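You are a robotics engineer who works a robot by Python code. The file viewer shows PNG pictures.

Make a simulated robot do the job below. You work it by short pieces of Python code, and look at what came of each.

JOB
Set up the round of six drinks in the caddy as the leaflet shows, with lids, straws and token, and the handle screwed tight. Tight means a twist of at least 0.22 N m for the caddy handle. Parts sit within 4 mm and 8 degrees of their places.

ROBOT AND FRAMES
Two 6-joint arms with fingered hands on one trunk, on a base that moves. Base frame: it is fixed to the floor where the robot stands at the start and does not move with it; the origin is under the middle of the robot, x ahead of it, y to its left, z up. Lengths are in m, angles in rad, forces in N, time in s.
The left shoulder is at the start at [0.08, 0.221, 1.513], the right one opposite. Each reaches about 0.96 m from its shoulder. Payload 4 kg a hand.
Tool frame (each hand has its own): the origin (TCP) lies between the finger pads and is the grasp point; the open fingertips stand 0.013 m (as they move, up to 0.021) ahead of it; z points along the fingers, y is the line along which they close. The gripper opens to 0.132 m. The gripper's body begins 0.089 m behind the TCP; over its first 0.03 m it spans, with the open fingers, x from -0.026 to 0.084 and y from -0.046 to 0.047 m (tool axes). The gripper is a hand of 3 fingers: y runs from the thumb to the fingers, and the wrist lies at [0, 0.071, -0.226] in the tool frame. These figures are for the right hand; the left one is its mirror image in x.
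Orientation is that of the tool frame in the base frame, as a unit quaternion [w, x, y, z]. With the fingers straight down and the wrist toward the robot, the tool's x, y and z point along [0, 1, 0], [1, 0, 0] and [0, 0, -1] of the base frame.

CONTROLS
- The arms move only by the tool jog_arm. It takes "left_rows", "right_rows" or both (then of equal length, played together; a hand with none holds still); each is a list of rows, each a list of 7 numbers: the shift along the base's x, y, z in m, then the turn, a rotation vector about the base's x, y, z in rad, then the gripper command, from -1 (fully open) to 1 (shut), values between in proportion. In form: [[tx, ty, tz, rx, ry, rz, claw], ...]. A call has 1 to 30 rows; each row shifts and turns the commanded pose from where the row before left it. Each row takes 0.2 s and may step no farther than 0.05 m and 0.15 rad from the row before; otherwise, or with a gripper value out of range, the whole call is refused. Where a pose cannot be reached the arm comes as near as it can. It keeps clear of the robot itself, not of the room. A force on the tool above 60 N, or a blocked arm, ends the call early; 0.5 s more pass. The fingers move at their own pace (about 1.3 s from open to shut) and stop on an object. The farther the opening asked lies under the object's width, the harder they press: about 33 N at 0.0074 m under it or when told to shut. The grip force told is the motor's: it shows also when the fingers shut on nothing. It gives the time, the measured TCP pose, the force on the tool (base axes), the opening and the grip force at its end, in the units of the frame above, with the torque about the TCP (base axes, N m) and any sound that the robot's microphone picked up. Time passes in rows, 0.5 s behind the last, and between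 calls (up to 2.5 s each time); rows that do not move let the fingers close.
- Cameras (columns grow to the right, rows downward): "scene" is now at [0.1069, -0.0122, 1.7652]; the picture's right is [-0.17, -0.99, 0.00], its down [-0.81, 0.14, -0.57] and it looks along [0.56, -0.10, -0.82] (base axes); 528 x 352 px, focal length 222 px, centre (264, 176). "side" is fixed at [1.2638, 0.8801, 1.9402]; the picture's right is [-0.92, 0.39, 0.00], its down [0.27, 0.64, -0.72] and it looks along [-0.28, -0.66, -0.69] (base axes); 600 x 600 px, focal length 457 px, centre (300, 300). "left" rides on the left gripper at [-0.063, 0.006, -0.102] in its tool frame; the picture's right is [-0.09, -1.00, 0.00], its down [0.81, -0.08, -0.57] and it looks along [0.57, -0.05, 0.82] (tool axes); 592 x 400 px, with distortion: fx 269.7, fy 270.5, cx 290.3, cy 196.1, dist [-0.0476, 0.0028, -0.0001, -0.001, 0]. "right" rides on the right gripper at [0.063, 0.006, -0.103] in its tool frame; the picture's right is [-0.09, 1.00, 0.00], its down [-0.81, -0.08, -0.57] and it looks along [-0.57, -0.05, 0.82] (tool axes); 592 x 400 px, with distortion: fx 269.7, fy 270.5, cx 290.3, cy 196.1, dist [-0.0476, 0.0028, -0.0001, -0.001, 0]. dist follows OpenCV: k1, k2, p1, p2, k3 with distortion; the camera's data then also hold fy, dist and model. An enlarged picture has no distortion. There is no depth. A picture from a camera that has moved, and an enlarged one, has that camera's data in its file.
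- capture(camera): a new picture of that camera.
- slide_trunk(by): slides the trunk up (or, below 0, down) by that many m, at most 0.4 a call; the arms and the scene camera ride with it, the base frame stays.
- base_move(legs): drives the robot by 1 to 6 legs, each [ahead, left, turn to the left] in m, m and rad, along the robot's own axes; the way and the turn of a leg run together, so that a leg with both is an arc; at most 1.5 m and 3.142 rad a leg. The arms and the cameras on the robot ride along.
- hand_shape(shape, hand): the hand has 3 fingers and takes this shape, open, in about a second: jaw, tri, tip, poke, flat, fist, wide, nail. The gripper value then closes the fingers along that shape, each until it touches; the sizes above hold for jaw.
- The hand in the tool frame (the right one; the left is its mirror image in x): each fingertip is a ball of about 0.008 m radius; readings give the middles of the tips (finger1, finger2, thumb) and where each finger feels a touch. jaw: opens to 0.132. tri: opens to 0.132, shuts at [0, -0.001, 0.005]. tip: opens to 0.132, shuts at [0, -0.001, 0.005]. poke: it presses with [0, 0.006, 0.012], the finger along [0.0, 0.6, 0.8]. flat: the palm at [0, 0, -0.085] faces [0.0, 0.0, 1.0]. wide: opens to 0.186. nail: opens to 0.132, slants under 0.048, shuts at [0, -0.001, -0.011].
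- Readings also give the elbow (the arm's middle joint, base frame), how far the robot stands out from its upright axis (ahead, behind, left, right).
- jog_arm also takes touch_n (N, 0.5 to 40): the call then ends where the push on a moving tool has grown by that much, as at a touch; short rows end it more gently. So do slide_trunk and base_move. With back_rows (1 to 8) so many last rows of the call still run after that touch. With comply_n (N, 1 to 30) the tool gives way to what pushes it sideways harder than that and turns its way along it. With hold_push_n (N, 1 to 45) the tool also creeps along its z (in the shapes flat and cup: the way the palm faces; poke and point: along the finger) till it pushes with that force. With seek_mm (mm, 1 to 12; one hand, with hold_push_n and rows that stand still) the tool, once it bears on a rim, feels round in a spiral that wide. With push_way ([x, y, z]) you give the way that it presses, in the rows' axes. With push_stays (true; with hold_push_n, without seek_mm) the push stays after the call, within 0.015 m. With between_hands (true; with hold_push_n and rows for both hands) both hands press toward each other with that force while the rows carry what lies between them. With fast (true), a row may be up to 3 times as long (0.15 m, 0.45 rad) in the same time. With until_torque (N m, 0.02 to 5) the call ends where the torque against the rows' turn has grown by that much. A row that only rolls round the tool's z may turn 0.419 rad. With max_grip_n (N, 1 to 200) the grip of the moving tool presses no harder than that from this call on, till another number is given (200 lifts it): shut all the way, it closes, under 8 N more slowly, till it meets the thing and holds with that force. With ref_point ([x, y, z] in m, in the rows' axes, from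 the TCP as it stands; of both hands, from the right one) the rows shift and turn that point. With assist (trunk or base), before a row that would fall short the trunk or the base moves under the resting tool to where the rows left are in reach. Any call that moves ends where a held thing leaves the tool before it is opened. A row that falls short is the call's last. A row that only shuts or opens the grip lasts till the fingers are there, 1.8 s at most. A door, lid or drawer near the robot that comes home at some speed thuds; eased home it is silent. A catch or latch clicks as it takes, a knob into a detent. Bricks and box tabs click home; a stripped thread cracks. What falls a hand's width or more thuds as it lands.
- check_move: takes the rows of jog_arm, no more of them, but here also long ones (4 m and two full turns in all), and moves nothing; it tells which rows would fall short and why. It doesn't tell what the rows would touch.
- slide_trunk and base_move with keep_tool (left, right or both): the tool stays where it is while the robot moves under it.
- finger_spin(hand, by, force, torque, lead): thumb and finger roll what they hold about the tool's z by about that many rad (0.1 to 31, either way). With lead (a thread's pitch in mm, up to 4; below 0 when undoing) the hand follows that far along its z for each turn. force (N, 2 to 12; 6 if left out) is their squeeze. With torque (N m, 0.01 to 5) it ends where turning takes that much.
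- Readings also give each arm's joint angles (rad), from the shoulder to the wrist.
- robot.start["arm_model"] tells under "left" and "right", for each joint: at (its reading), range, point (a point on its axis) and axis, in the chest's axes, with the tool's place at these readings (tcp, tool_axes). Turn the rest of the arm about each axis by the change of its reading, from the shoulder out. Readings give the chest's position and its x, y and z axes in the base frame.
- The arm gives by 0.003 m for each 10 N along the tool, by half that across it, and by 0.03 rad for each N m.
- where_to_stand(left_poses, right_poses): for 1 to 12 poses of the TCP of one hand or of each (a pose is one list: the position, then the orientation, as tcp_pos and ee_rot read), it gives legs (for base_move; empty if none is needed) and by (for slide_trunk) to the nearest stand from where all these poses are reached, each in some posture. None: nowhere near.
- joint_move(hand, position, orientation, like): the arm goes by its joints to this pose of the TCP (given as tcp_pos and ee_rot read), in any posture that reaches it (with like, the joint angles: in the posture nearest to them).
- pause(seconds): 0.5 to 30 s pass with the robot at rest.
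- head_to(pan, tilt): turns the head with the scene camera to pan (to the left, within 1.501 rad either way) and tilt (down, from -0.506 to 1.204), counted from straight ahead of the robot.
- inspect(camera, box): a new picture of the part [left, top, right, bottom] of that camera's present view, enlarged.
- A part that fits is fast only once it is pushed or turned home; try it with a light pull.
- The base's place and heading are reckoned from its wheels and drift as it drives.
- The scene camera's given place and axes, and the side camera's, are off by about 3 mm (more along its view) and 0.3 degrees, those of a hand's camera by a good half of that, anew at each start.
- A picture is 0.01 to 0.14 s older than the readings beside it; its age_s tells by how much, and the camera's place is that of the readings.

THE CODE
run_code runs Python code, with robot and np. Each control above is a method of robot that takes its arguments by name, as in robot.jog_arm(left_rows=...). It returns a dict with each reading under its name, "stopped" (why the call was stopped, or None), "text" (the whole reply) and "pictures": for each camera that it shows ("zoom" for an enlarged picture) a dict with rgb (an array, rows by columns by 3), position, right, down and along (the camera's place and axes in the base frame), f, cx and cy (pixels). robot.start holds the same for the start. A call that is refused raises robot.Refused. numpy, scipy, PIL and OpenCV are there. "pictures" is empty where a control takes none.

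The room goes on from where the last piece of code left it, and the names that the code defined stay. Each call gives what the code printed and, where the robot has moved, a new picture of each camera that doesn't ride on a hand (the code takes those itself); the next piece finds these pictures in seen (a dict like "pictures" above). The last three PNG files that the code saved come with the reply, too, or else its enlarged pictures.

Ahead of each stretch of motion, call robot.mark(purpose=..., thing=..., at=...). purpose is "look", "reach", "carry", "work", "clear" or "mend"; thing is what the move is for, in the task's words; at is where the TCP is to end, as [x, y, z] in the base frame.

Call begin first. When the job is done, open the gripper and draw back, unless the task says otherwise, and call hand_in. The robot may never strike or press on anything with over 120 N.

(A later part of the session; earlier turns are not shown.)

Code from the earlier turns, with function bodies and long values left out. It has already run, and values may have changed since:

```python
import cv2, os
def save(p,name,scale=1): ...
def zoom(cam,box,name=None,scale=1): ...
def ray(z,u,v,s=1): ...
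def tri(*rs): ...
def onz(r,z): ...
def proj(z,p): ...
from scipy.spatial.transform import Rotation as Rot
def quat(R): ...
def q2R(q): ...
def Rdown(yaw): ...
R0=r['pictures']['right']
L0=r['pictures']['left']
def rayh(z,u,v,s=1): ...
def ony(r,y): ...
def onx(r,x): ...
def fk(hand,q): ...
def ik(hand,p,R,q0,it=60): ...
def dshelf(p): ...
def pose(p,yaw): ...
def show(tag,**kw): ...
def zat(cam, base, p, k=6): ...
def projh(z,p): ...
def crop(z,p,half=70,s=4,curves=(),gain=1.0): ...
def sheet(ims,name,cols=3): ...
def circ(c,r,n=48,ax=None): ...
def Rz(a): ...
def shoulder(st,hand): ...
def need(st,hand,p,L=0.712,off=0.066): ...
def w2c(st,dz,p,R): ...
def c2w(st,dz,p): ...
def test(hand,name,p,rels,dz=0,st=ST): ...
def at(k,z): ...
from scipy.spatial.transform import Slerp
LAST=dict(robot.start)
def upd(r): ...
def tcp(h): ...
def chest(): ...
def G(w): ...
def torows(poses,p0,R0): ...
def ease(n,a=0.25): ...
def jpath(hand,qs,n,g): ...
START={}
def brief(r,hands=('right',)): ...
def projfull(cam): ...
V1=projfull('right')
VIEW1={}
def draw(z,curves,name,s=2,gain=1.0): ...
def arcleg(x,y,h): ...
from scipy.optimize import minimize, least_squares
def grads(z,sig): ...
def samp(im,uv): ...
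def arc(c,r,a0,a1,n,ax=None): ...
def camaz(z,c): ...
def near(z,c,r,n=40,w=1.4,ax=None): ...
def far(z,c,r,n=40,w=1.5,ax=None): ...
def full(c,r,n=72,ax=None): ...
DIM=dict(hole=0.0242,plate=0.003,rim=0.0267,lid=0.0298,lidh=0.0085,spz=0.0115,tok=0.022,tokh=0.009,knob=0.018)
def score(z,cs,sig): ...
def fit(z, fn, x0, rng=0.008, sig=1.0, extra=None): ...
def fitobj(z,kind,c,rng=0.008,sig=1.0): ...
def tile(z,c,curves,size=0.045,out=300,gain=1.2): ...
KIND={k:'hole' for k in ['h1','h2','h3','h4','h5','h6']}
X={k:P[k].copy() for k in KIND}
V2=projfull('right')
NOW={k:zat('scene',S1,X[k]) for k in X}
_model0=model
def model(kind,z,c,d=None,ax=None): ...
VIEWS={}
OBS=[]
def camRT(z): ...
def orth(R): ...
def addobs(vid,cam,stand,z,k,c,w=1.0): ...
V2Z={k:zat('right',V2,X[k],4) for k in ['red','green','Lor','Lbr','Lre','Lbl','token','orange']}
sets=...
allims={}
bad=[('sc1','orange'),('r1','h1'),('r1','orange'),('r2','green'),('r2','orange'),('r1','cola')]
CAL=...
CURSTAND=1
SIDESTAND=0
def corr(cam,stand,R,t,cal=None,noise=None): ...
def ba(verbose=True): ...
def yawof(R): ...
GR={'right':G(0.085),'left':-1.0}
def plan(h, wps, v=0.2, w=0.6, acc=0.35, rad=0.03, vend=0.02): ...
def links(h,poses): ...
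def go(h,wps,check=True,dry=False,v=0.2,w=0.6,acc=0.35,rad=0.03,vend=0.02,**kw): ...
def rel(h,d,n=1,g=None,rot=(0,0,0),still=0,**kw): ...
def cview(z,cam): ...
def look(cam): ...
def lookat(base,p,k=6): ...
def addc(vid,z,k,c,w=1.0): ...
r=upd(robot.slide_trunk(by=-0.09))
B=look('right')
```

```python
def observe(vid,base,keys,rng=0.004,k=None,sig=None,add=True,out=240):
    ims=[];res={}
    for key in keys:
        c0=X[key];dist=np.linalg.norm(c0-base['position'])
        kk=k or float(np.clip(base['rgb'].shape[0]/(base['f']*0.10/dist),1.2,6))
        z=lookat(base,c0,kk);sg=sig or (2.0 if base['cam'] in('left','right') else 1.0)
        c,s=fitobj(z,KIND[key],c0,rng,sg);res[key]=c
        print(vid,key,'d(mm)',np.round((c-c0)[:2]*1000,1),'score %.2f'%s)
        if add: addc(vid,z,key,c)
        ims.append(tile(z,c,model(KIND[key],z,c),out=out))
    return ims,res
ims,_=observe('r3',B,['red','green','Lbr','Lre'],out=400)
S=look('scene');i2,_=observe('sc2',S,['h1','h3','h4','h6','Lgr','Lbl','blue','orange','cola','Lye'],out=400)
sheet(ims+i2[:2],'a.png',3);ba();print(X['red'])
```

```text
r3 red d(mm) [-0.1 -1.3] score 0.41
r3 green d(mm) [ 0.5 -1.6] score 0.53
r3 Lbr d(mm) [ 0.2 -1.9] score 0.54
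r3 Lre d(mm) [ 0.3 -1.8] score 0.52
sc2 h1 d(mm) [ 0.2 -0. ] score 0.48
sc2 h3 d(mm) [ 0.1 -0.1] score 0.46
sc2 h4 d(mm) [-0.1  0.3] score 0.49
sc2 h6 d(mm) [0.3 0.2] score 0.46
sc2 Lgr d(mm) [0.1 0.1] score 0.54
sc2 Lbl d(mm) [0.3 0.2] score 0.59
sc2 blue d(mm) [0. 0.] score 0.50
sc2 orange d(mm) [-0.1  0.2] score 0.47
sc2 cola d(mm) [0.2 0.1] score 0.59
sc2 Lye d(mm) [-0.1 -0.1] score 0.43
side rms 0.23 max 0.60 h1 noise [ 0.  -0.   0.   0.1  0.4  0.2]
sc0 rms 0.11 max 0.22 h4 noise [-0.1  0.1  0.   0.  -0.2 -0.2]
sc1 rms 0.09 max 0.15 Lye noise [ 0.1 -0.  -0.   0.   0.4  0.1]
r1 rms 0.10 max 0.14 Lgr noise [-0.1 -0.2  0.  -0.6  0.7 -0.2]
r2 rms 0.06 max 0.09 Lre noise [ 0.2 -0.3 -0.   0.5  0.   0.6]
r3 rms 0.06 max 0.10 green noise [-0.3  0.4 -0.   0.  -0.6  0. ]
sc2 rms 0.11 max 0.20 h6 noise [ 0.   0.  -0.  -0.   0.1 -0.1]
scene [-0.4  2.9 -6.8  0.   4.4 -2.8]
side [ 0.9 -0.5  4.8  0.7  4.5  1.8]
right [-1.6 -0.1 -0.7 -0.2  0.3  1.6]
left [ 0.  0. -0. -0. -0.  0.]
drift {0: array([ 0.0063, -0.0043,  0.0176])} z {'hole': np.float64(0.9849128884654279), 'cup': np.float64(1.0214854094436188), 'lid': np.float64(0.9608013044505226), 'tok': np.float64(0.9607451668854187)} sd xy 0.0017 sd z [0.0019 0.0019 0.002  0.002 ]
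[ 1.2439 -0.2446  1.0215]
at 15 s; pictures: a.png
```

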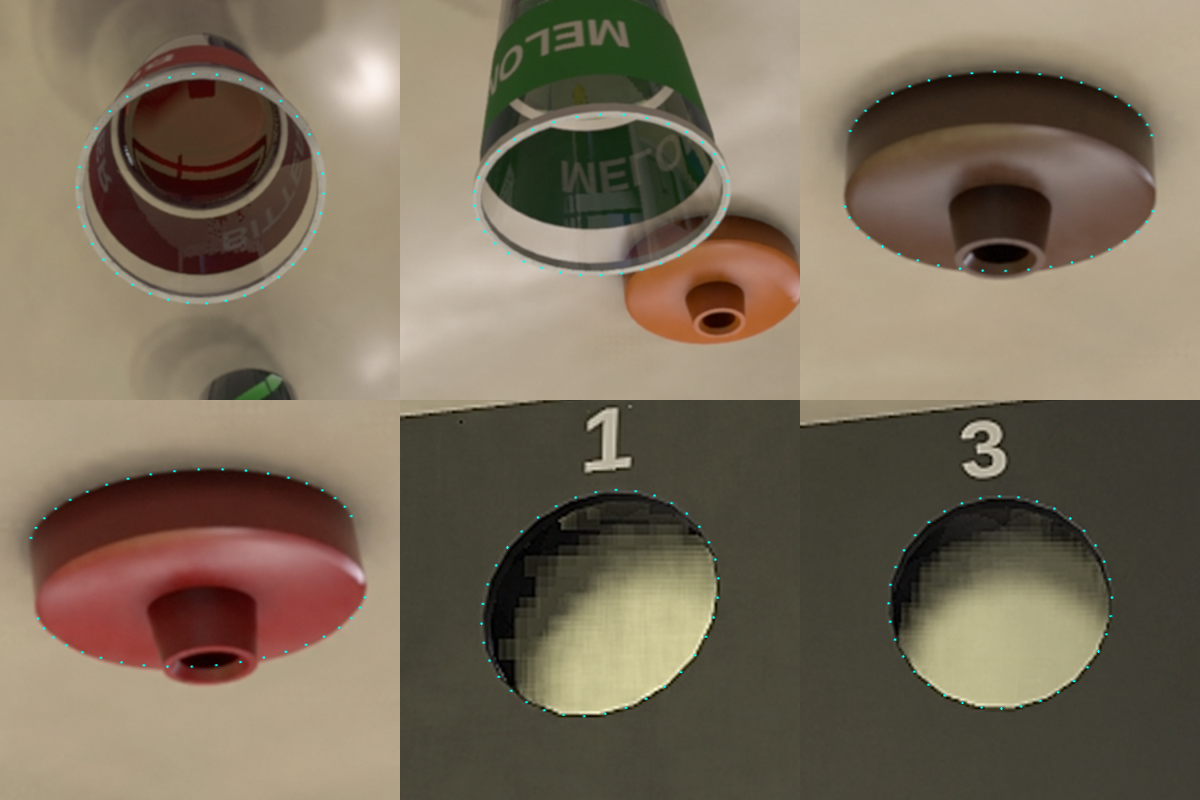

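```python
def sphere(z,c,r,n=48):
    v=c-z['position'];d=np.linalg.norm(v);v=v/d
    e1=np.cross(v,[0,0,1.]);e1/=np.linalg.norm(e1);e2=np.cross(v,e1)
    t=np.linspace(0,2*np.pi,n,endpoint=False);rr=r*np.sqrt(1-r*r/d/d)
    return c-v*r*r/d+rr*(np.outer(np.cos(t),e1)+np.outer(np.sin(t),e2))
p,R=tcp('right');Rr,tr=B['raw']
print('cam in tool',R.T@(tr-p),R.T@Rr)
Rr1,tr1=camRT(V1);print(V1['tool'][1].T@(tr1-V1['tool'][0]))
Rr1,tr1=camRT(V2);print(V2['tool'][1].T@(tr1-V2['tool'][0]))
Rr1,tr1=camRT(R0);print(q2R(robot.start['right_ee_rot']).T@(tr1-robot.start['right_tcp_pos']))
tips=[p+R@np.array(t) for t in LAST['right_fingertips']]
ims=[]
for t in tips:
    z=lookat(B,t,4);ims.append(tile(z,t,[sphere(z,t,0.008)],size=0.022,out=450,gain=1.6))
sheet(ims,'a.png')
```

```text
cam in tool [ 0.0646  0.0085 -0.1017] [[-0.093  -0.8149 -0.5721]
 [ 0.9957 -0.0752 -0.0547]
 [ 0.0015 -0.5747  0.8183]]
[ 0.0629  0.0057 -0.1024]
[ 0.0639  0.0069 -0.1018]
[ 0.0613  0.0056 -0.1029]
at 15 s; pictures: a.png
```

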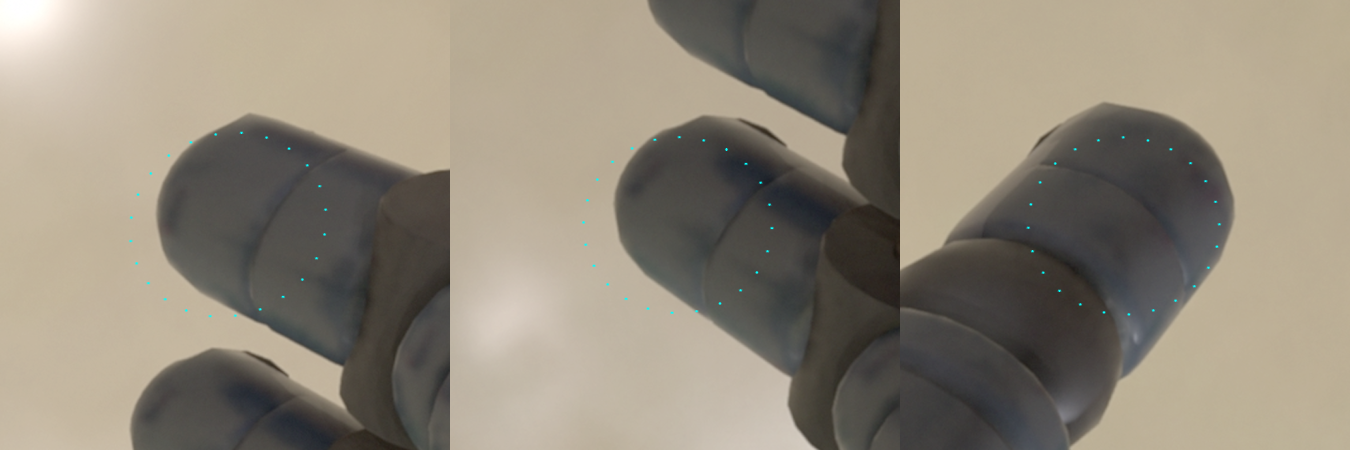

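```python
CT={'right':[],'left':[]}
def addct(h,Rc,tc,p,R): CT[h].append((R.T@(tc-p),R.T@orth(Rc)))
addct('right',*B['raw'],*tcp('right'));addct('right',*camRT(V1),*V1['tool']);addct('right',*camRT(V2),*V2['tool']);addct('right',*camRT(R0),np.array(robot.start['right_tcp_pos']),q2R(robot.start['right_ee_rot']))
def ct(h):
    nom=np.array([0.063,0.006,-0.103]) if h=='right' else np.array([-0.063,0.006,-0.102])
    n=len(CT[h]);t=(sum(c[0] for c in CT[h])+nom*10)/(n+10)
    return t,orth(sum(c[1] for c in CT[h]))
def toolfrom(z):
    t,Rct=ct(z['cam']);Rc,tc=z['raw'];R=Rc@Rct.T;return tc-R@t,R
print(ct('right'));p,R=toolfrom(B);print(p,yawof(R),R[:,2],tcp('right')[0])
tips=[p+R@np.array(t) for t in [[0.012,0.0499,0.0054],[-0.012,0.0499,0.0054],[0,-0.0508,0.0035]]]
ims=[]
for t in tips:
    z=lookat(B,t,4);ims.append(tile(z,t,[sphere(z,t,0.008)],size=0.022,out=450,gain=1.6))
sheet(ims,'a.png')
```

```text
(array([ 0.0631,  0.0062, -0.1028]), array([[-0.0919, -0.8145, -0.5728],
       [ 0.9958, -0.0749, -0.0533],
       [ 0.0005, -0.5753,  0.8179]]))
[ 1.2431 -0.2449  1.0579] 222.03866278583516 [-0.0059 -0.0012 -1.    ] [ 1.2436 -0.2423  1.059 ]
at 15 s; pictures: a.png
```

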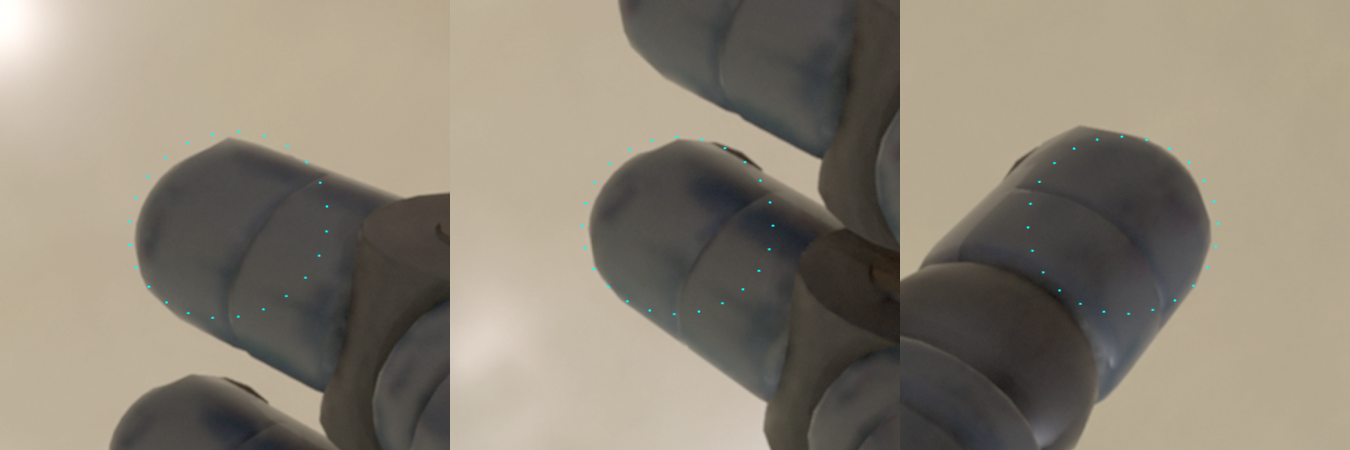

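```python
addct('left',*camRT(L0),np.array(robot.start['left_tcp_pos']),q2R(robot.start['left_ee_rot']))
_cache={}
def tcpraw(h): return np.array(LAST[h+'_tcp_pos'],float),q2R(LAST[h+'_ee_rot'])
def tcp(h):
    key=(h,LAST['clock'])
    if key not in _cache:
        z=projfull(h);Rc,tc=camRT(z);addct(h,Rc,tc,*tcpraw(h))
        _cache[key]=toolfrom(dict(cam=h,raw=(orth(Rc),tc)))
    return _cache[key]
def grip(h,f,n=1):
    r=upd(robot.jog_arm(**{h+'_rows':[[0,0,0,0,0,0,1.0]]*n},max_grip_n=f));GR[h]=1.0;brief(r,(h,));print(r[h+'_fingertips']);return r
go('right',[([X['red'][0],X['red'][1],1.011],222,G(0.074))],v=0.1)
r=grip('right',10);print(r['text'])
B=look('right');save(B,'a.png',2)
D=look('side');z=lookat(D,X['red'],5);save(z,'b.png',1.5)
```

```text
t=16.2 stopped=None
 right p=[ 1.2452 -0.2412  1.0131] yaw=222.0 z=[0.001 0.002] F=[-0.3, -0.2, -0.3] T=[0.02, 0.0, 0.0] w=0.0733 gf=0.1
 right joints allow a turn about the tool's z of: [0.175, -0.349]
t=18.1 stopped=None
 right p=[ 1.2451 -0.2412  1.0128] yaw=222.0 z=[0.002 0.002] F=[0.7, -0.1, -0.5] T=[0.02, -0.03, 0.0] w=0.0452 gf=10.1
 left_mean force: [-0.19, -0.03, -0.13]
 right_mean force: [0.02, 0.08, 0.09]
 right_touch: [[0.0098, 0.0251, 0.0045], [-0.0104, 0.0255, 0.0045], [0.0014, -0.0241, 0.0025]]
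 right joints allow a turn about the tool's z of: [0.175, -0.349]
[[0.012, 0.0306, 0.0053], [-0.0115, 0.0306, 0.0044], [-0.0001, -0.0298, 0.0039]]
clock: 18.1
left_tcp_pos: [0.2621, 0.1972, 1.0595]
left_ee_rot: [0.003, 0.894, 0.448, -0.002]
left_force: [0.4, -0.1, 0.0]
left_mean force: [-0.19, -0.03, -0.13]
left_torque: [0.01, -0.01, 0.02]
left_width: 0.1319
left_grasp_force: 0.1
left_shape: jaw
left_fingertips: [[-0.0127, 0.0737, 0.0046], [0.0124, 0.0739, 0.006], [0.001, -0.0746, 0.0044]]
left_joint angles: [1.187, 0.073, 0.0, 2.358, -0.517, -1.876, -2.62]
left_elbow: [0.3401, -0.0948, 1.0516]
right_tcp_pos: [1.2441, -0.24, 1.0133]
right_ee_rot: [-0.001, 0.914, -0.406, 0.001]
right_force: [0.7, -0.1, -0.5]
right_mean force: [0.02, 0.08, 0.09]
right_torque: [0.02, -0.03, 0.0]
right_width: 0.0452
right_grasp_force: 10.1
right_shape: jaw
right_fingertips: [[0.012, 0.0306, 0.0053], [-0.0115, 0.0306, 0.0044], [-0.0001, -0.0298, 0.0039]]
right_touch: [[0.0098, 0.0251, 0.0045], [-0.0104, 0.0255, 0.0045], [0.0014, -0.0241, 0.0025]]
right_joint angles: [0.099, 1.031, 0.0, 0.586, 0.271, -0.962, 2.716]
right_elbow: [0.8709, -0.4225, 1.262]
right joints allow a turn about the tool's z of: [0.175, -0.349]
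trunk travel left (down, up): [-0.675, 0.165]
robot x, y, heading: [0.3825, -0.3932, 0.49]
stands out: [0.904, 0.29, 0.66, 0.362]
chest position: [0.3838, -0.3915, 1.4216]
chest axes: [[0.8829, 0.4695, -0.0027], [-0.4695, 0.8829, -0.0005], [0.0022, 0.0017, 1.0]]
head pan, tilt: [-0.169, 0.963]
at 18 s; pictures: scene, side, a.png, b.png
```

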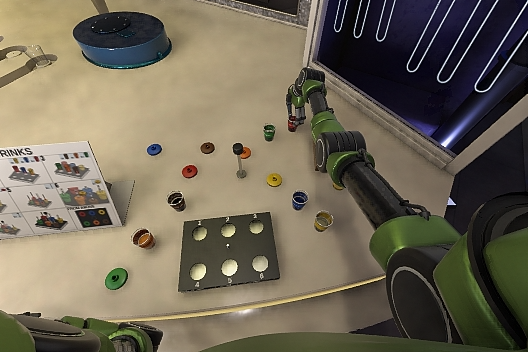

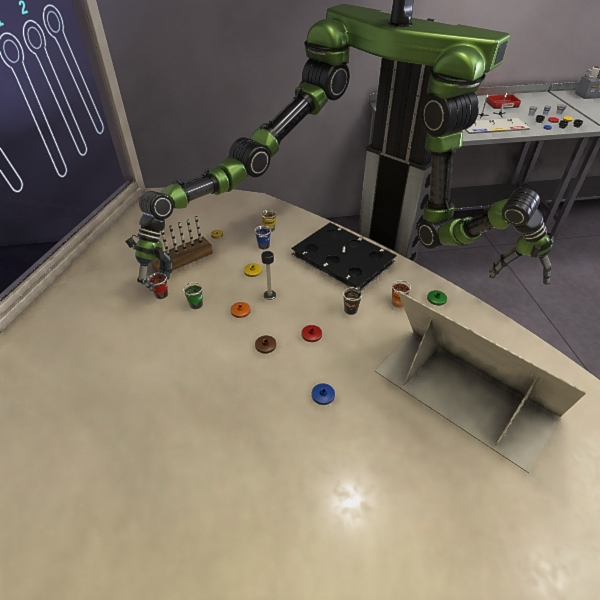

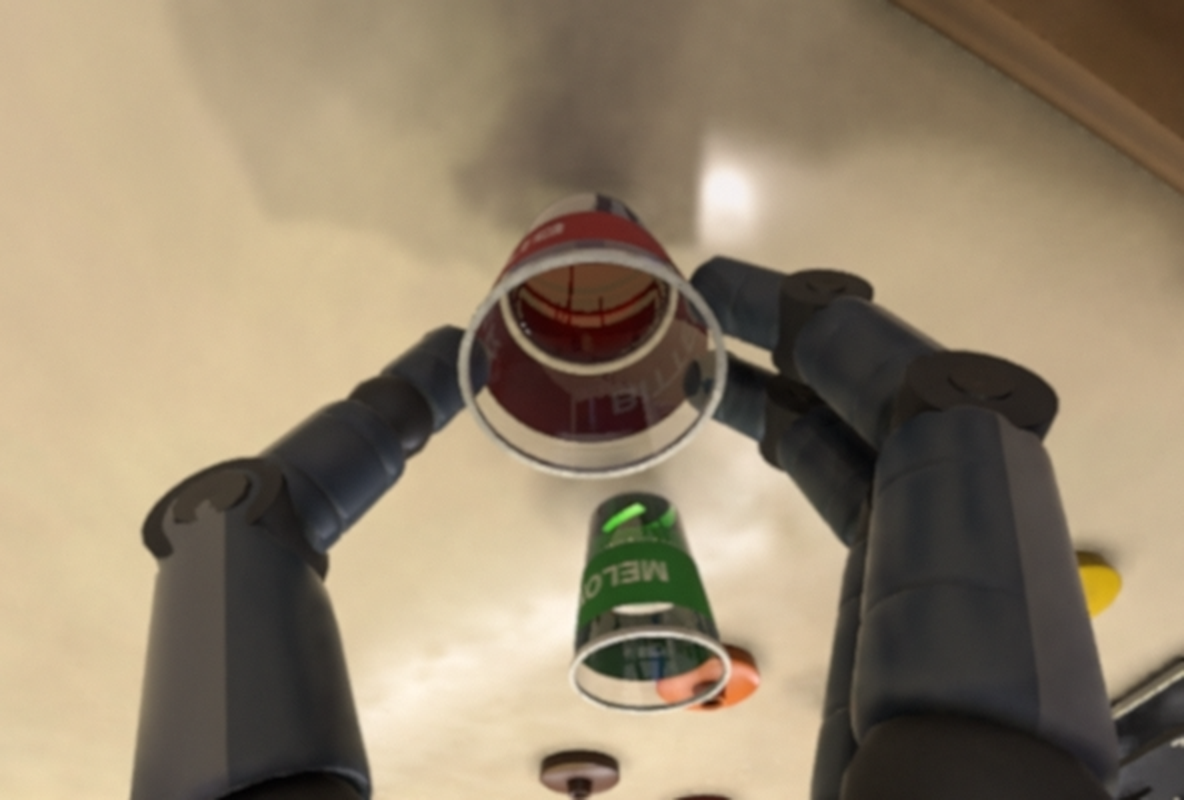

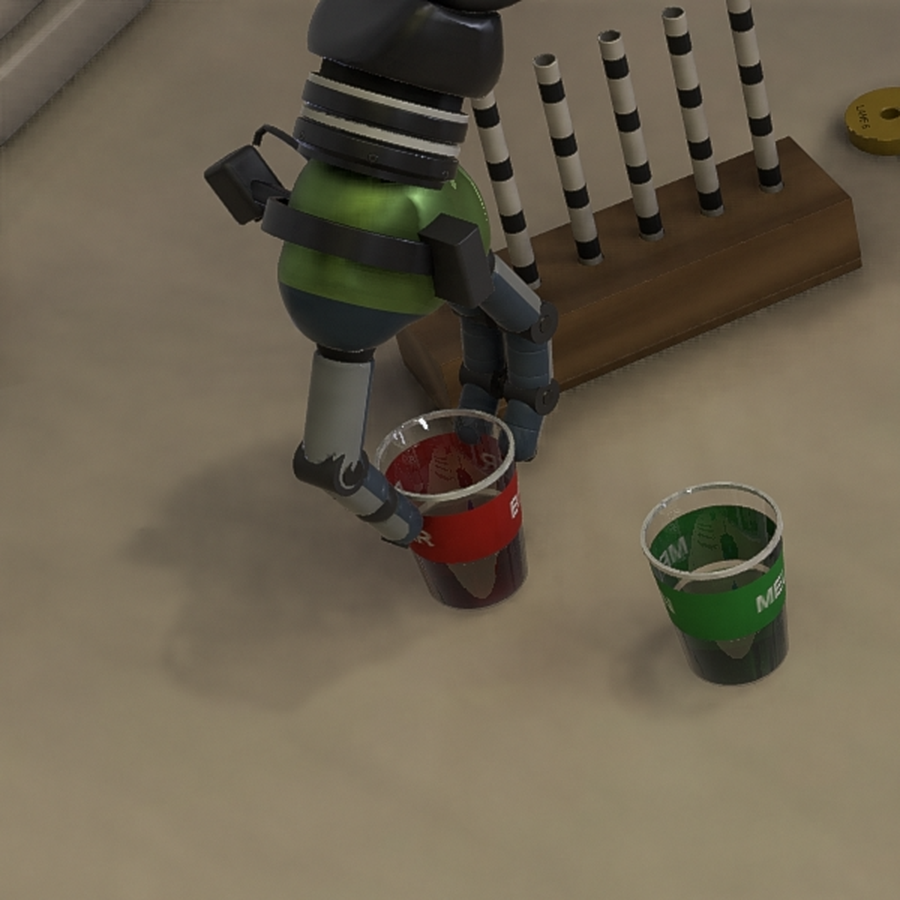

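```python
def cmdpose(h):
    t=robot.check_move(**{h+'_rows':[[0,0,0,0,0,0,GR[h]]]})['text'];import ast
    l=[x for x in t.split('\n') if x.startswith(h+' fingertips')][0];tp=np.array(ast.literal_eval(l.split('frame): ')[1]))
    R=tcp(h)[1];return (tp-np.array(LAST[h+'_fingertips'])@R.T).mean(0)
print('cmd',cmdpose('right'),'meas',tcp('right')[0])
zg=tcp('right')[0][2]
robot.mark(purpose='carry',thing='red drink',at=[float(X['h1'][0]),float(X['h1'][1]),1.019])
r=upd(robot.slide_trunk(by=0.09));brief(r);print('cmd',cmdpose('right'))
wp=[([0.93,-0.255,1.10],240,None),([X['h1'][0],X['h1'][1],1.085],275,None),([X['h1'][0],X['h1'][1],1.056],275,None)]
go('right',wp,dry=True,rad=0.08)
go('right',wp,rad=0.08,v=0.18,acc=0.25)
print('cmd',cmdpose('right'))
B=look('right');draw(B,[circ(X[k],0.0243) for k in ['h1','h2','h3','h4','h5','h6']],'a.png')
D=look('side');z=lookat(D,X['h1']+[0,0,0.03],6);draw(z,[circ(X['h1'],0.0243)],'b.png',2)
```

```text
cmd [ 1.245  -0.2419  1.0139] meas [ 1.2451 -0.2412  1.0128]
t=19.7 stopped=None
 right p=[ 1.2431 -0.2427  1.1008] yaw=222.1 z=[0.003 0.003] F=[-0.5, 0.3, -1.0] T=[-0.01, 0.03, -0.02] w=0.0452 gf=10.0
 right_touch: [[0.009, 0.0246, 0.0042], [-0.0092, 0.0247, 0.0048], [0.001, -0.0237, 0.003]]
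cmd [ 1.2447 -0.2412  1.1029]
rows 20 ikerr 0.0001 q3 0.69 2.08 q5 -1.56 q6 2.85 low elbow [ 0.6001 -0.4772  1.1446]
every row is in reach
t=24.5 stopped=None
 right p=[ 0.6519 -0.0812  1.0586] yaw=274.9 z=[0.    0.001] F=[0.0, -0.2, 0.3] T=[0.04, 0.02, 0.01] w=0.0452 gf=10.3
 right_touch: [[0.0101, 0.0254, 0.0032], [-0.0099, 0.0252, 0.0033], [0.0007, -0.0241, 0.0021]]
 right joints allow a turn about the tool's z of: [0.175, -1.222]
cmd [ 0.6533 -0.0799  1.0589]
at 24 s; pictures: scene, side, a.png, b.png
```

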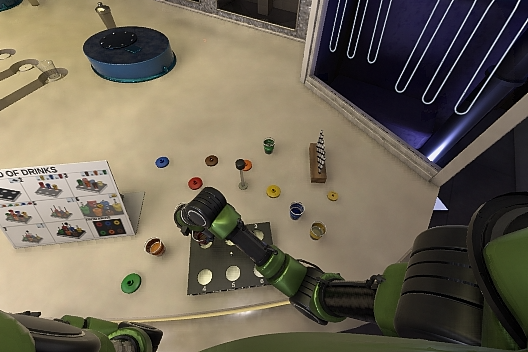

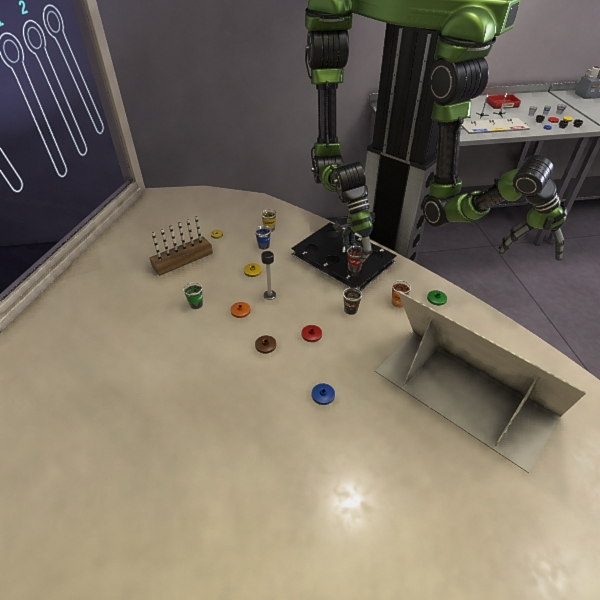

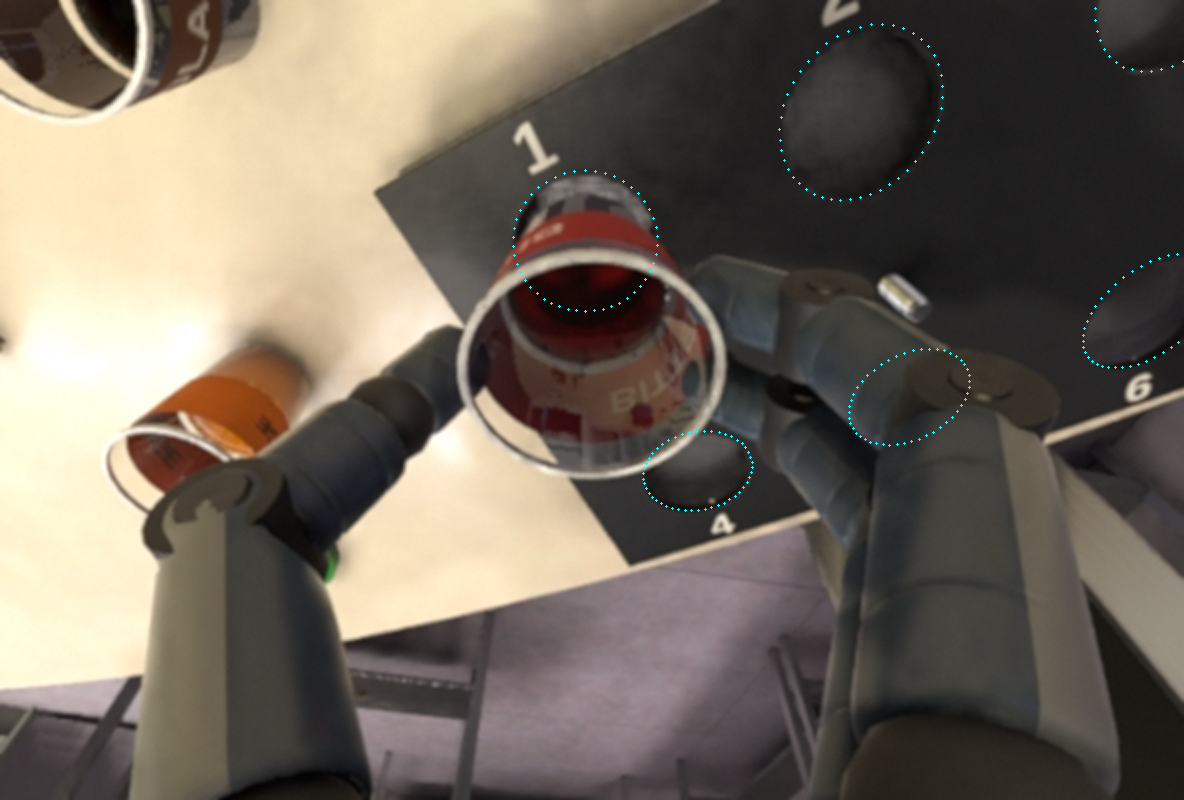

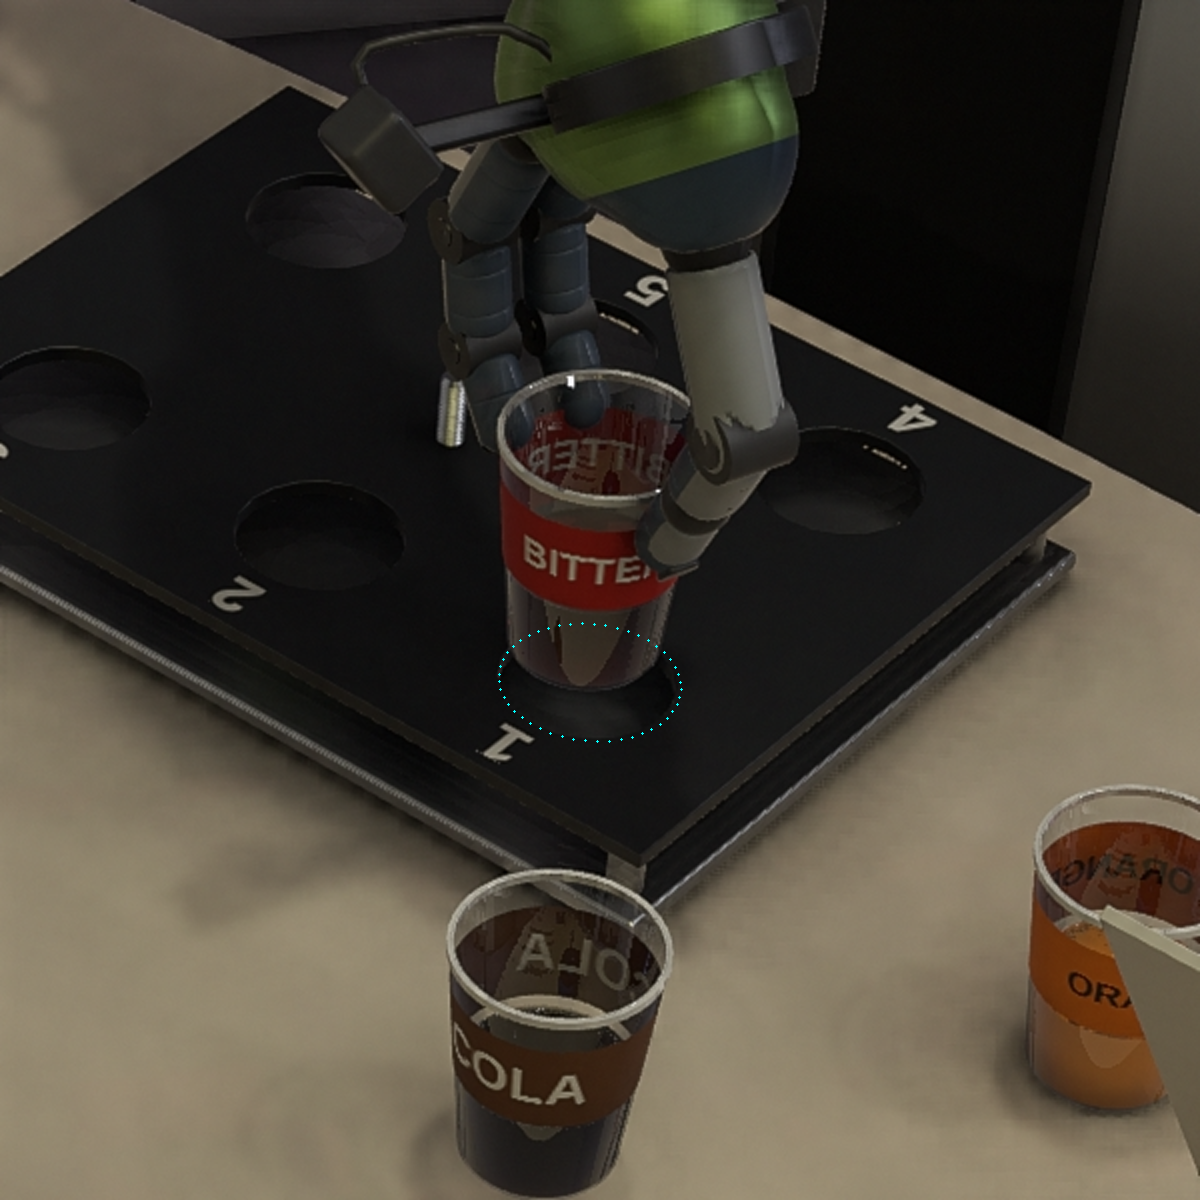

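```python
ims,_=observe('r4',B,['h2','h4'],out=300,rng=0.003)
ba(False);print(CAL['mount']['right'],X['h1'],CAL['z'])
def heldcup(h,tag=''):
    p,R=tcp(h);B=look(h);D=look('side');c0=p+[0,0,0.009]
    zb=lookat(B,c0,2);zd=lookat(D,c0-[0,0,0.03],6)
    x,s=fit(zb,lambda x:model('cup',zb,x),c0,0.003,2.0)
    c2,s2=fitobj(zd,'cup',x,0.003)
    c,e=tri((zb['position'],(x-zb['position'])/np.linalg.norm(x-zb['position'])),(zd['position'],(c2-zd['position'])/np.linalg.norm(c2-zd['position'])))
    fn=lambda y:[(near(zd,np.r_[y[:2],c[2]-0.0705],0.0203,w=1.5),'e')]
    y,s3=fit(zd,fn,c[:2],0.003)
    print('rim mono',x,'stereo',c,'miss %.1f'%(e[0]*2000),'rim-tcp',np.round((c-p)*1000,1),'foot-rim',np.round((y-c[:2])*1000,1))
    return c,y,[tile(zb,x,model('cup',zb,x)),tile(zd,c-[0,0,0.035],model('cup',zd,c2)+fn(y),size=0.06)]
c,y,i2=heldcup('right');print('rim-hole',(c-X['h1'])*1000)
sheet(ims+i2,'a.png',4)
```

```text
r4 h2 d(mm) [-1.5 -1.1] score 0.27
r4 h4 d(mm) [-1.2  0.1] score 0.34
[-0.0013 -0.0008 -0.0013 -0.0004  0.0006  0.001 ] [ 0.6517 -0.0822  0.985 ] {'hole': np.float64(0.984954057871765), 'cup': np.float64(1.0215145169469115), 'lid': np.float64(0.9607824545465701), 'tok': np.float64(0.9606932471254257)}
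rim mono [ 0.654  -0.0824  1.0688] stereo [ 0.6547 -0.0824  1.0691] miss 0.8 rim-tcp [ 2.8 -1.2 10.5] foot-rim [-0.8 -1.7]
rim-hole [ 3.0543 -0.1254 84.1216]
at 24 s; pictures: a.png
```

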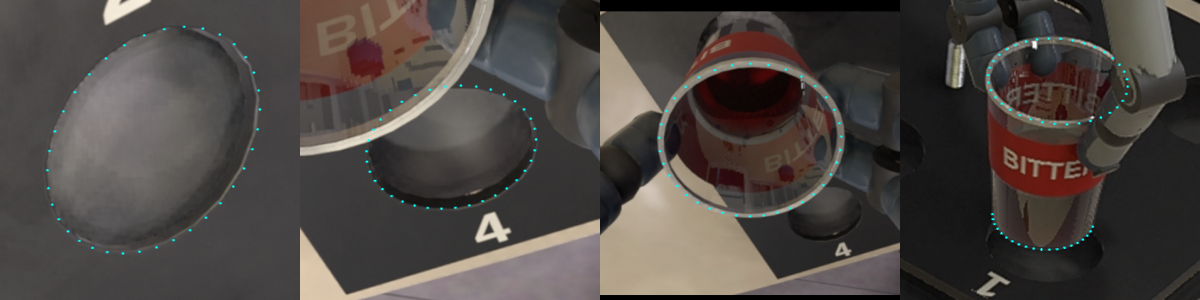

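```python
def down(h,dxy,fast,slow,touch=2.5,step=0.0012,big=0.005,nxy=2,**kw):
    g=GR[h];n1=max(1,int(np.ceil(fast/big)));n2=int(np.ceil(slow/step));nxy=min(nxy,n1)
    rows=[[float(dxy[0])/nxy*(i<nxy),float(dxy[1])/nxy*(i<nxy),-float(fast)/n1,0,0,0,g] for i in range(n1)]+[[0,0,-float(slow)/n2,0,0,0,g]]*n2
    r=upd(robot.jog_arm(**{h+'_rows':rows},touch_n=touch,**kw));brief(r,(h,));return r
r=down('right',(-0.0024,0.0003),0.035,0.010)
print('cmd',cmdpose('right'))
c,y,i2=heldcup('right');print('rim-hole',(c-X['h1'])*1000);sheet(i2,'a.png')
```

```text
t=27.4 stopped=stopped in row 12 (right hand): the force on the tool changed by as much as was asked; the commanded pose now lies on the row's line, as far along as the tool got
 right p=[ 0.6489 -0.0798  1.0213] yaw=274.9 z=[ 0.001 -0.   ] F=[-0.5, -0.2, 0.1] T=[-0.04, 0.0, 0.02] w=0.0456 gf=9.8
 right_touch: [[0.0102, 0.0252, 0.0041], [-0.0098, 0.0243, 0.0044], [0.0007, -0.0242, 0.0024]]
 right joints allow a turn about the tool's z of: [0.175, -1.396]
 stopped in row 12 (right hand): the force on the tool changed by as much as was asked; the commanded pose now lies on the row's line, as far along as the tool got
cmd [ 0.651  -0.0799  1.0219]
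rim mono [ 0.6509 -0.0809  1.0312] stereo [ 0.6526 -0.0809  1.0325] miss 1.5 rim-tcp [ 3.7 -1.1 11.2] foot-rim [3.1 0.9]
rim-hole [ 0.9754  1.3427 47.5665]
at 27 s; pictures: scene, side, a.png
```

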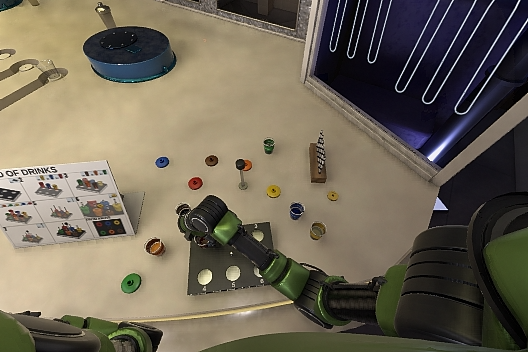

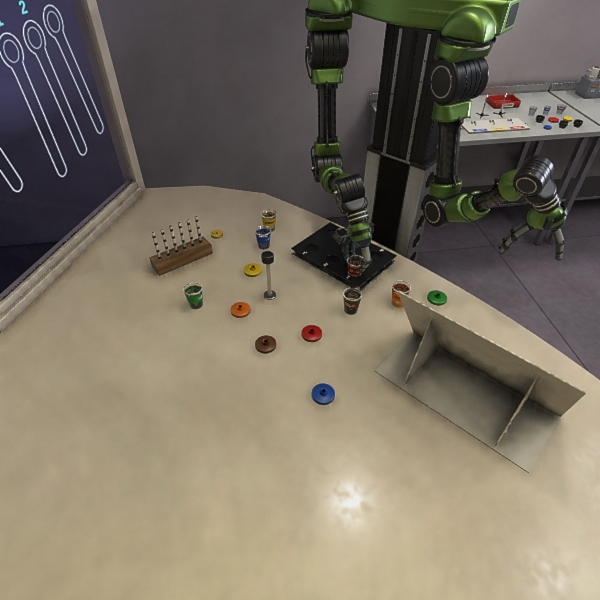

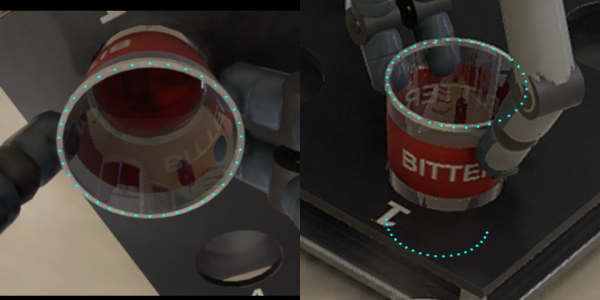

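```python
ERR={'right':np.array([-0.0012,-0.0003,-0.0007]),'left':np.zeros(3)}
def fly(h,wps,pre=None,post=None,dry=False,v=0.2,w=0.6,acc=0.35,rad=0.03,vend=0.02,blend=0.6,**kw):
    # long move; pre/post: gripper command of a still row before/after
    p,R=tcp(h);off=blend*(cmdpose(h)+ERR[h]-p);g0=GR[h]
    if pre is not None: GR[h]=pre
    poses=plan(h,wps,v,w,acc,rad,vend);GR[h]=g0;n=len(poses)
    poses=[(q-off*min(1,(i+1)/max(1,n-4)),Rq,g) for i,(q,Rq,g) in enumerate(poses)]
    rows=torows(poses,p,R)
    if pre is not None: rows=[[0,0,0,0,0,0,pre]]+rows
    if post is not None: rows=rows+[[0,0,0,0,0,0,post]]
    lk=links(h,poses);qs=np.array([l[0] for l in lk]);el=np.array([l[2][3] for l in lk])
    print('rows',len(rows),'ikerr %.4f'%max(l[1] for l in lk),'q3',qs[:,3].min().round(2),qs[:,3].max().round(2),'q5',qs[:,5].min().round(2),'q6',np.abs(qs[:,6]).max().round(2),'low elbow',el[el[:,2].argmin()])
    t=robot.check_move(**{h+'_rows':rows[:30]})['text']
    if not t.startswith('every row'):
        print(t)
        if not dry: raise RuntimeError('not in reach')
    if dry: return
    k=int(np.ceil(len(rows)/30));m=int(np.ceil(len(rows)/k))
    for i in range(0,len(rows),m):
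        r=upd(robot.jog_arm(**{h+'_rows':rows[i:i+m]},**kw));GR[h]=rows[i:i+m][-1][6]
        if r['stopped']: break
    brief(r,(h,));print(' miss(mm)',np.round((tcp(h)[0]-wps[-1][0])*1000,1),'meas-cmd',np.round((tcp(h)[0]-cmdpose(h))*1000,1))
    if r['stopped']: raise RuntimeError(r['stopped'])
    return r
def xy(k,z,d=(0,0)): return [float(X[k][0]+d[0]),float(X[k][1]+d[1]),float(z)]
def here(h,z): p=tcp(h)[0];return [float(p[0]),float(p[1]),float(z)]
def release(h,wd):
    r=upd(robot.jog_arm(**{h+'_rows':[[0,0,0,0,0,0,G(wd)]]}));GR[h]=G(wd);brief(r,(h,))
def cupinhand(h):
    p,R=tcp(h);B=look(h);c0=p+[0,0,0.010];zb=lookat(B,c0,2)
    x,s=fit(zb,lambda x:model('cup',zb,x),c0,0.004,2.0);o=R.T@(x-p);print('cup in tool',np.round(o*1000,1),'score %.2f'%s)
    return o,tile(zb,x,model('cup',zb,x))
robot.mark(purpose='clear',thing='red drink',at=here('right',1.075))
release('right',0.07)
robot.mark(purpose='reach',thing='blue drink',at=xy('blue',1.012))
fly('right',[(here('right',1.085),None,None),(xy('blue',1.085),260,G(0.076)),(xy('blue',1.012),260,None)],rad=0.04)
o,t1=cupinhand('right')
S=look('scene');z=lookat(S,X['h1']+[0,0,0.03],5);c,s=fitobj(z,'cup',X['h1']+[0,0,0.045],0.003);print('red in caddy',(c-X['h1'])*1000)
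sheet([t1,tile(z,c,model('cup',z,c))],'a.png')
```

```text
t=28.6 stopped=None
 right p=[ 0.6506 -0.0803  1.0209] yaw=275.0 z=[0.001 0.001] F=[-0.2, -0.2, 0.2] T=[0.04, -0.04, -0.03] w=0.0685 gf=0.1
 left_mean force: [0.06, 0.08, -0.19]
 right_mean force: [-0.25, 0.27, 0.31]
 right joints allow a turn about the tool's z of: [0.175, -1.396]
rows 15 ikerr 0.0000 q3 1.88 2.26 q5 -1.73 q6 2.84 low elbow [ 0.5517 -0.5516  1.1337]
t=32.1 stopped=None
 right p=[ 0.8659 -0.3613  1.0119] yaw=260.0 z=[-0.005 -0.002] F=[0.3, -0.6, -0.2] T=[-0.02, -0.01, 0.03] w=0.0743 gf=0.1
 right joints allow a turn about the tool's z of: [0.698, -0.698]
 miss(mm) [ 0.1  0.  -0.1] meas-cmd [-0.8 -1.5 -0.5]
cup in tool [  0.2  -1.  -11.3] score 0.39
red in caddy [ 0.3084 -0.1966 45.    ]
at 32 s; pictures: scene, side, a.png
```

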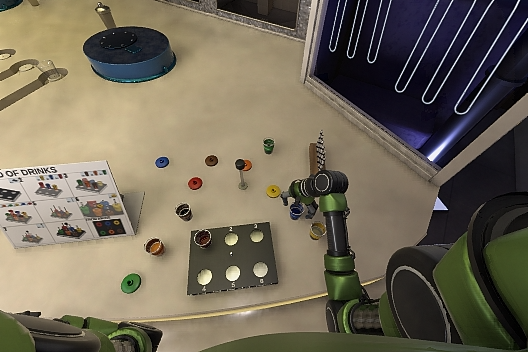

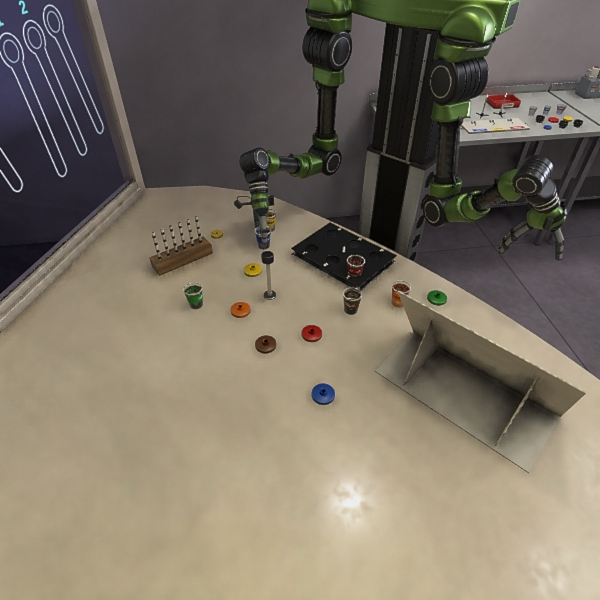

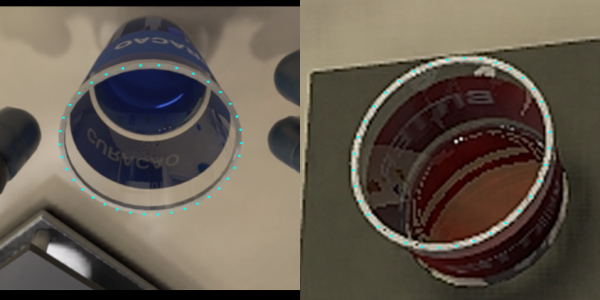

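```python
def cupinhand(h,zrim=1.0215):
    p,R=tcp(h);B=look(h);c0=np.r_[p[:2],zrim];zb=lookat(B,c0,2)
    x,s=fitobj(zb,'cup',c0,0.004,2.0);o=R.T@(x-p);print('cup in tool',np.round(o*1000,1),'score %.2f'%s)
    return o,tile(zb,x,model('cup',zb,x))
def cupcarry(h,name,hole,via,yaw,zc):
    grip(h,10);zg=tcp(h)[0][2];o,t1=cupinhand(h)
    d=-(Rdown(np.radians(yaw))@o)[:2];zh=zg+0.034+0.010
    robot.mark(purpose='carry',thing=name+' drink',at=xy(hole,zg+0.0085,d))
    fly(h,[(here(h,zc),None,None)]+via+[(xy(hole,zc,d),yaw,None),(xy(hole,zh,d),yaw,None)],v=0.18,acc=0.25,rad=0.045)
    p,R=tcp(h);o2,t2=cupinhand(h,(p+R@o)[2]);e=(X[hole]-(p+R@o2))[:2];print('to hole(mm)',e*1000)
    D=look('side');z=lookat(D,X[hole]+[0,0,0.04],6)
    sheet([t1,t2,tile(z,X[hole]+[0,0,0.03],[circ(X[hole],0.0243)],size=0.06)],'a.png')
    return zg,e
def cupdown(h,zg,e):
    assert np.linalg.norm(e)<0.005
    dz=tcp(h)[0][2]-(zg+0.0085)
    r=down(h,e if np.linalg.norm(e)>0.0006 else (0,0),dz-0.002,0.007);print('rest above pick height (mm)',round((tcp(h)[0][2]-zg)*1000,1));return r
zg,e=cupcarry('right','blue','h2',[],268,1.075)
```

```text
t=34.0 stopped=None
 right p=[ 0.8658 -0.3611  1.0121] yaw=260.0 z=[-0.005 -0.002] F=[0.5, 0.1, -0.1] T=[-0.02, 0.02, -0.02] w=0.0439 gf=9.9
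 left_mean force: [0.2, 0.05, 0.17]
 right_mean force: [-0.07, 0.1, 0.13]
 right_touch: [[0.0101, 0.0246, 0.005], [-0.0099, 0.0267, 0.0051], [-0.0004, -0.0229, 0.0034]]
 right joints allow a turn about the tool's z of: [0.698, -0.698]
[[0.0112, 0.03, 0.0046], [-0.0119, 0.0313, 0.005], [0.0003, -0.0305, 0.004]]
cup in tool [-1.2  1.9 -9.4] score 0.43
rows 13 ikerr 0.0001 q3 2.12 2.26 q5 -1.71 q6 2.83 low elbow [ 0.5535 -0.5514  1.1338]
t=37.1 stopped=None
 right p=[ 0.6926 -0.1623  1.0579] yaw=268.0 z=[-0.003  0.003] F=[0.8, -0.4, -0.7] T=[-0.01, -0.03, 0.02] w=0.0433 gf=9.9
 right_touch: [[0.0099, 0.0234, 0.0054], [-0.0112, 0.0251, 0.0043], [-0.0015, -0.0239, 0.0039]]
 right joints allow a turn about the tool's z of: [0.175, -1.047]
 miss(mm) [-0.   1.5  1.8] meas-cmd [-1.1  1.2  1.1]
cup in tool [-0.9  1.6 -9.4] score 0.75
to hole(mm) [-0.3477 -1.77  ]
at 37 s; pictures: scene, side, a.png
```

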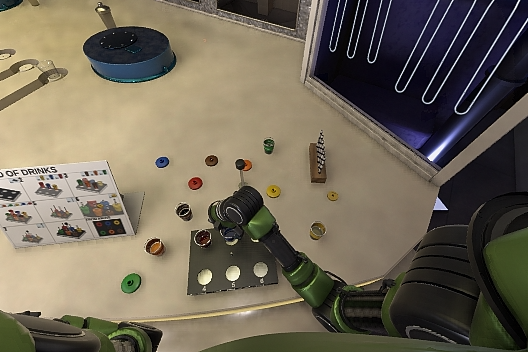

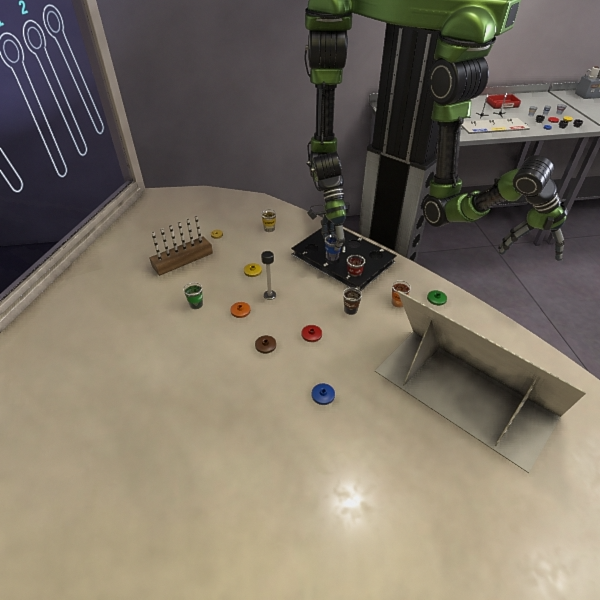

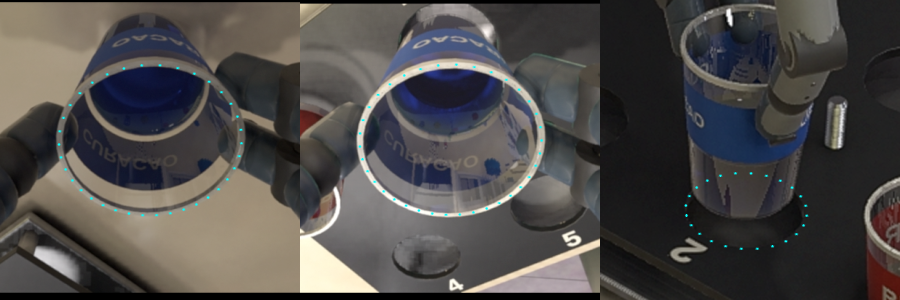

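```python
c,y,i2=heldcup('right');sheet(i2,'a.png')
r=cupdown('right',zg,e)
o,t=cupinhand('right',1.030);p,R=tcp('right');print((p+R@o-X['h2'])*1000)
```

```text
rim mono [ 0.6917 -0.1639  1.0673] stereo [ 0.6934 -0.164   1.0686] miss 1.3 rim-tcp [ 0.7 -1.6 10.7] foot-rim [ 0.3 -1.3]
t=39.8 stopped=stopped in row 11 (right hand): the force on the tool changed by as much as was asked; the commanded pose now lies on the row's line, as far along as the tool got
 right p=[ 0.6915 -0.1647  1.0205] yaw=267.9 z=[-0.     0.004] F=[0.4, 0.6, -0.3] T=[0.0, -0.01, -0.01] w=0.0433 gf=9.8
 right_touch: [[0.0094, 0.0242, 0.005], [-0.0113, 0.025, 0.0043], [-0.0009, -0.0239, 0.0035]]
 right joints allow a turn about the tool's z of: [0.175, -1.222]
 stopped in row 11 (right hand): the force on the tool changed by as much as was asked; the commanded pose now lies on the row's line, as far along as the tool got
rest above pick height (mm) 8.4
cup in tool [-0.9  1.4 -9.5] score 0.74
[-0.8219 -0.5188 45.0459]
at 40 s; pictures: scene, side, a.png
```

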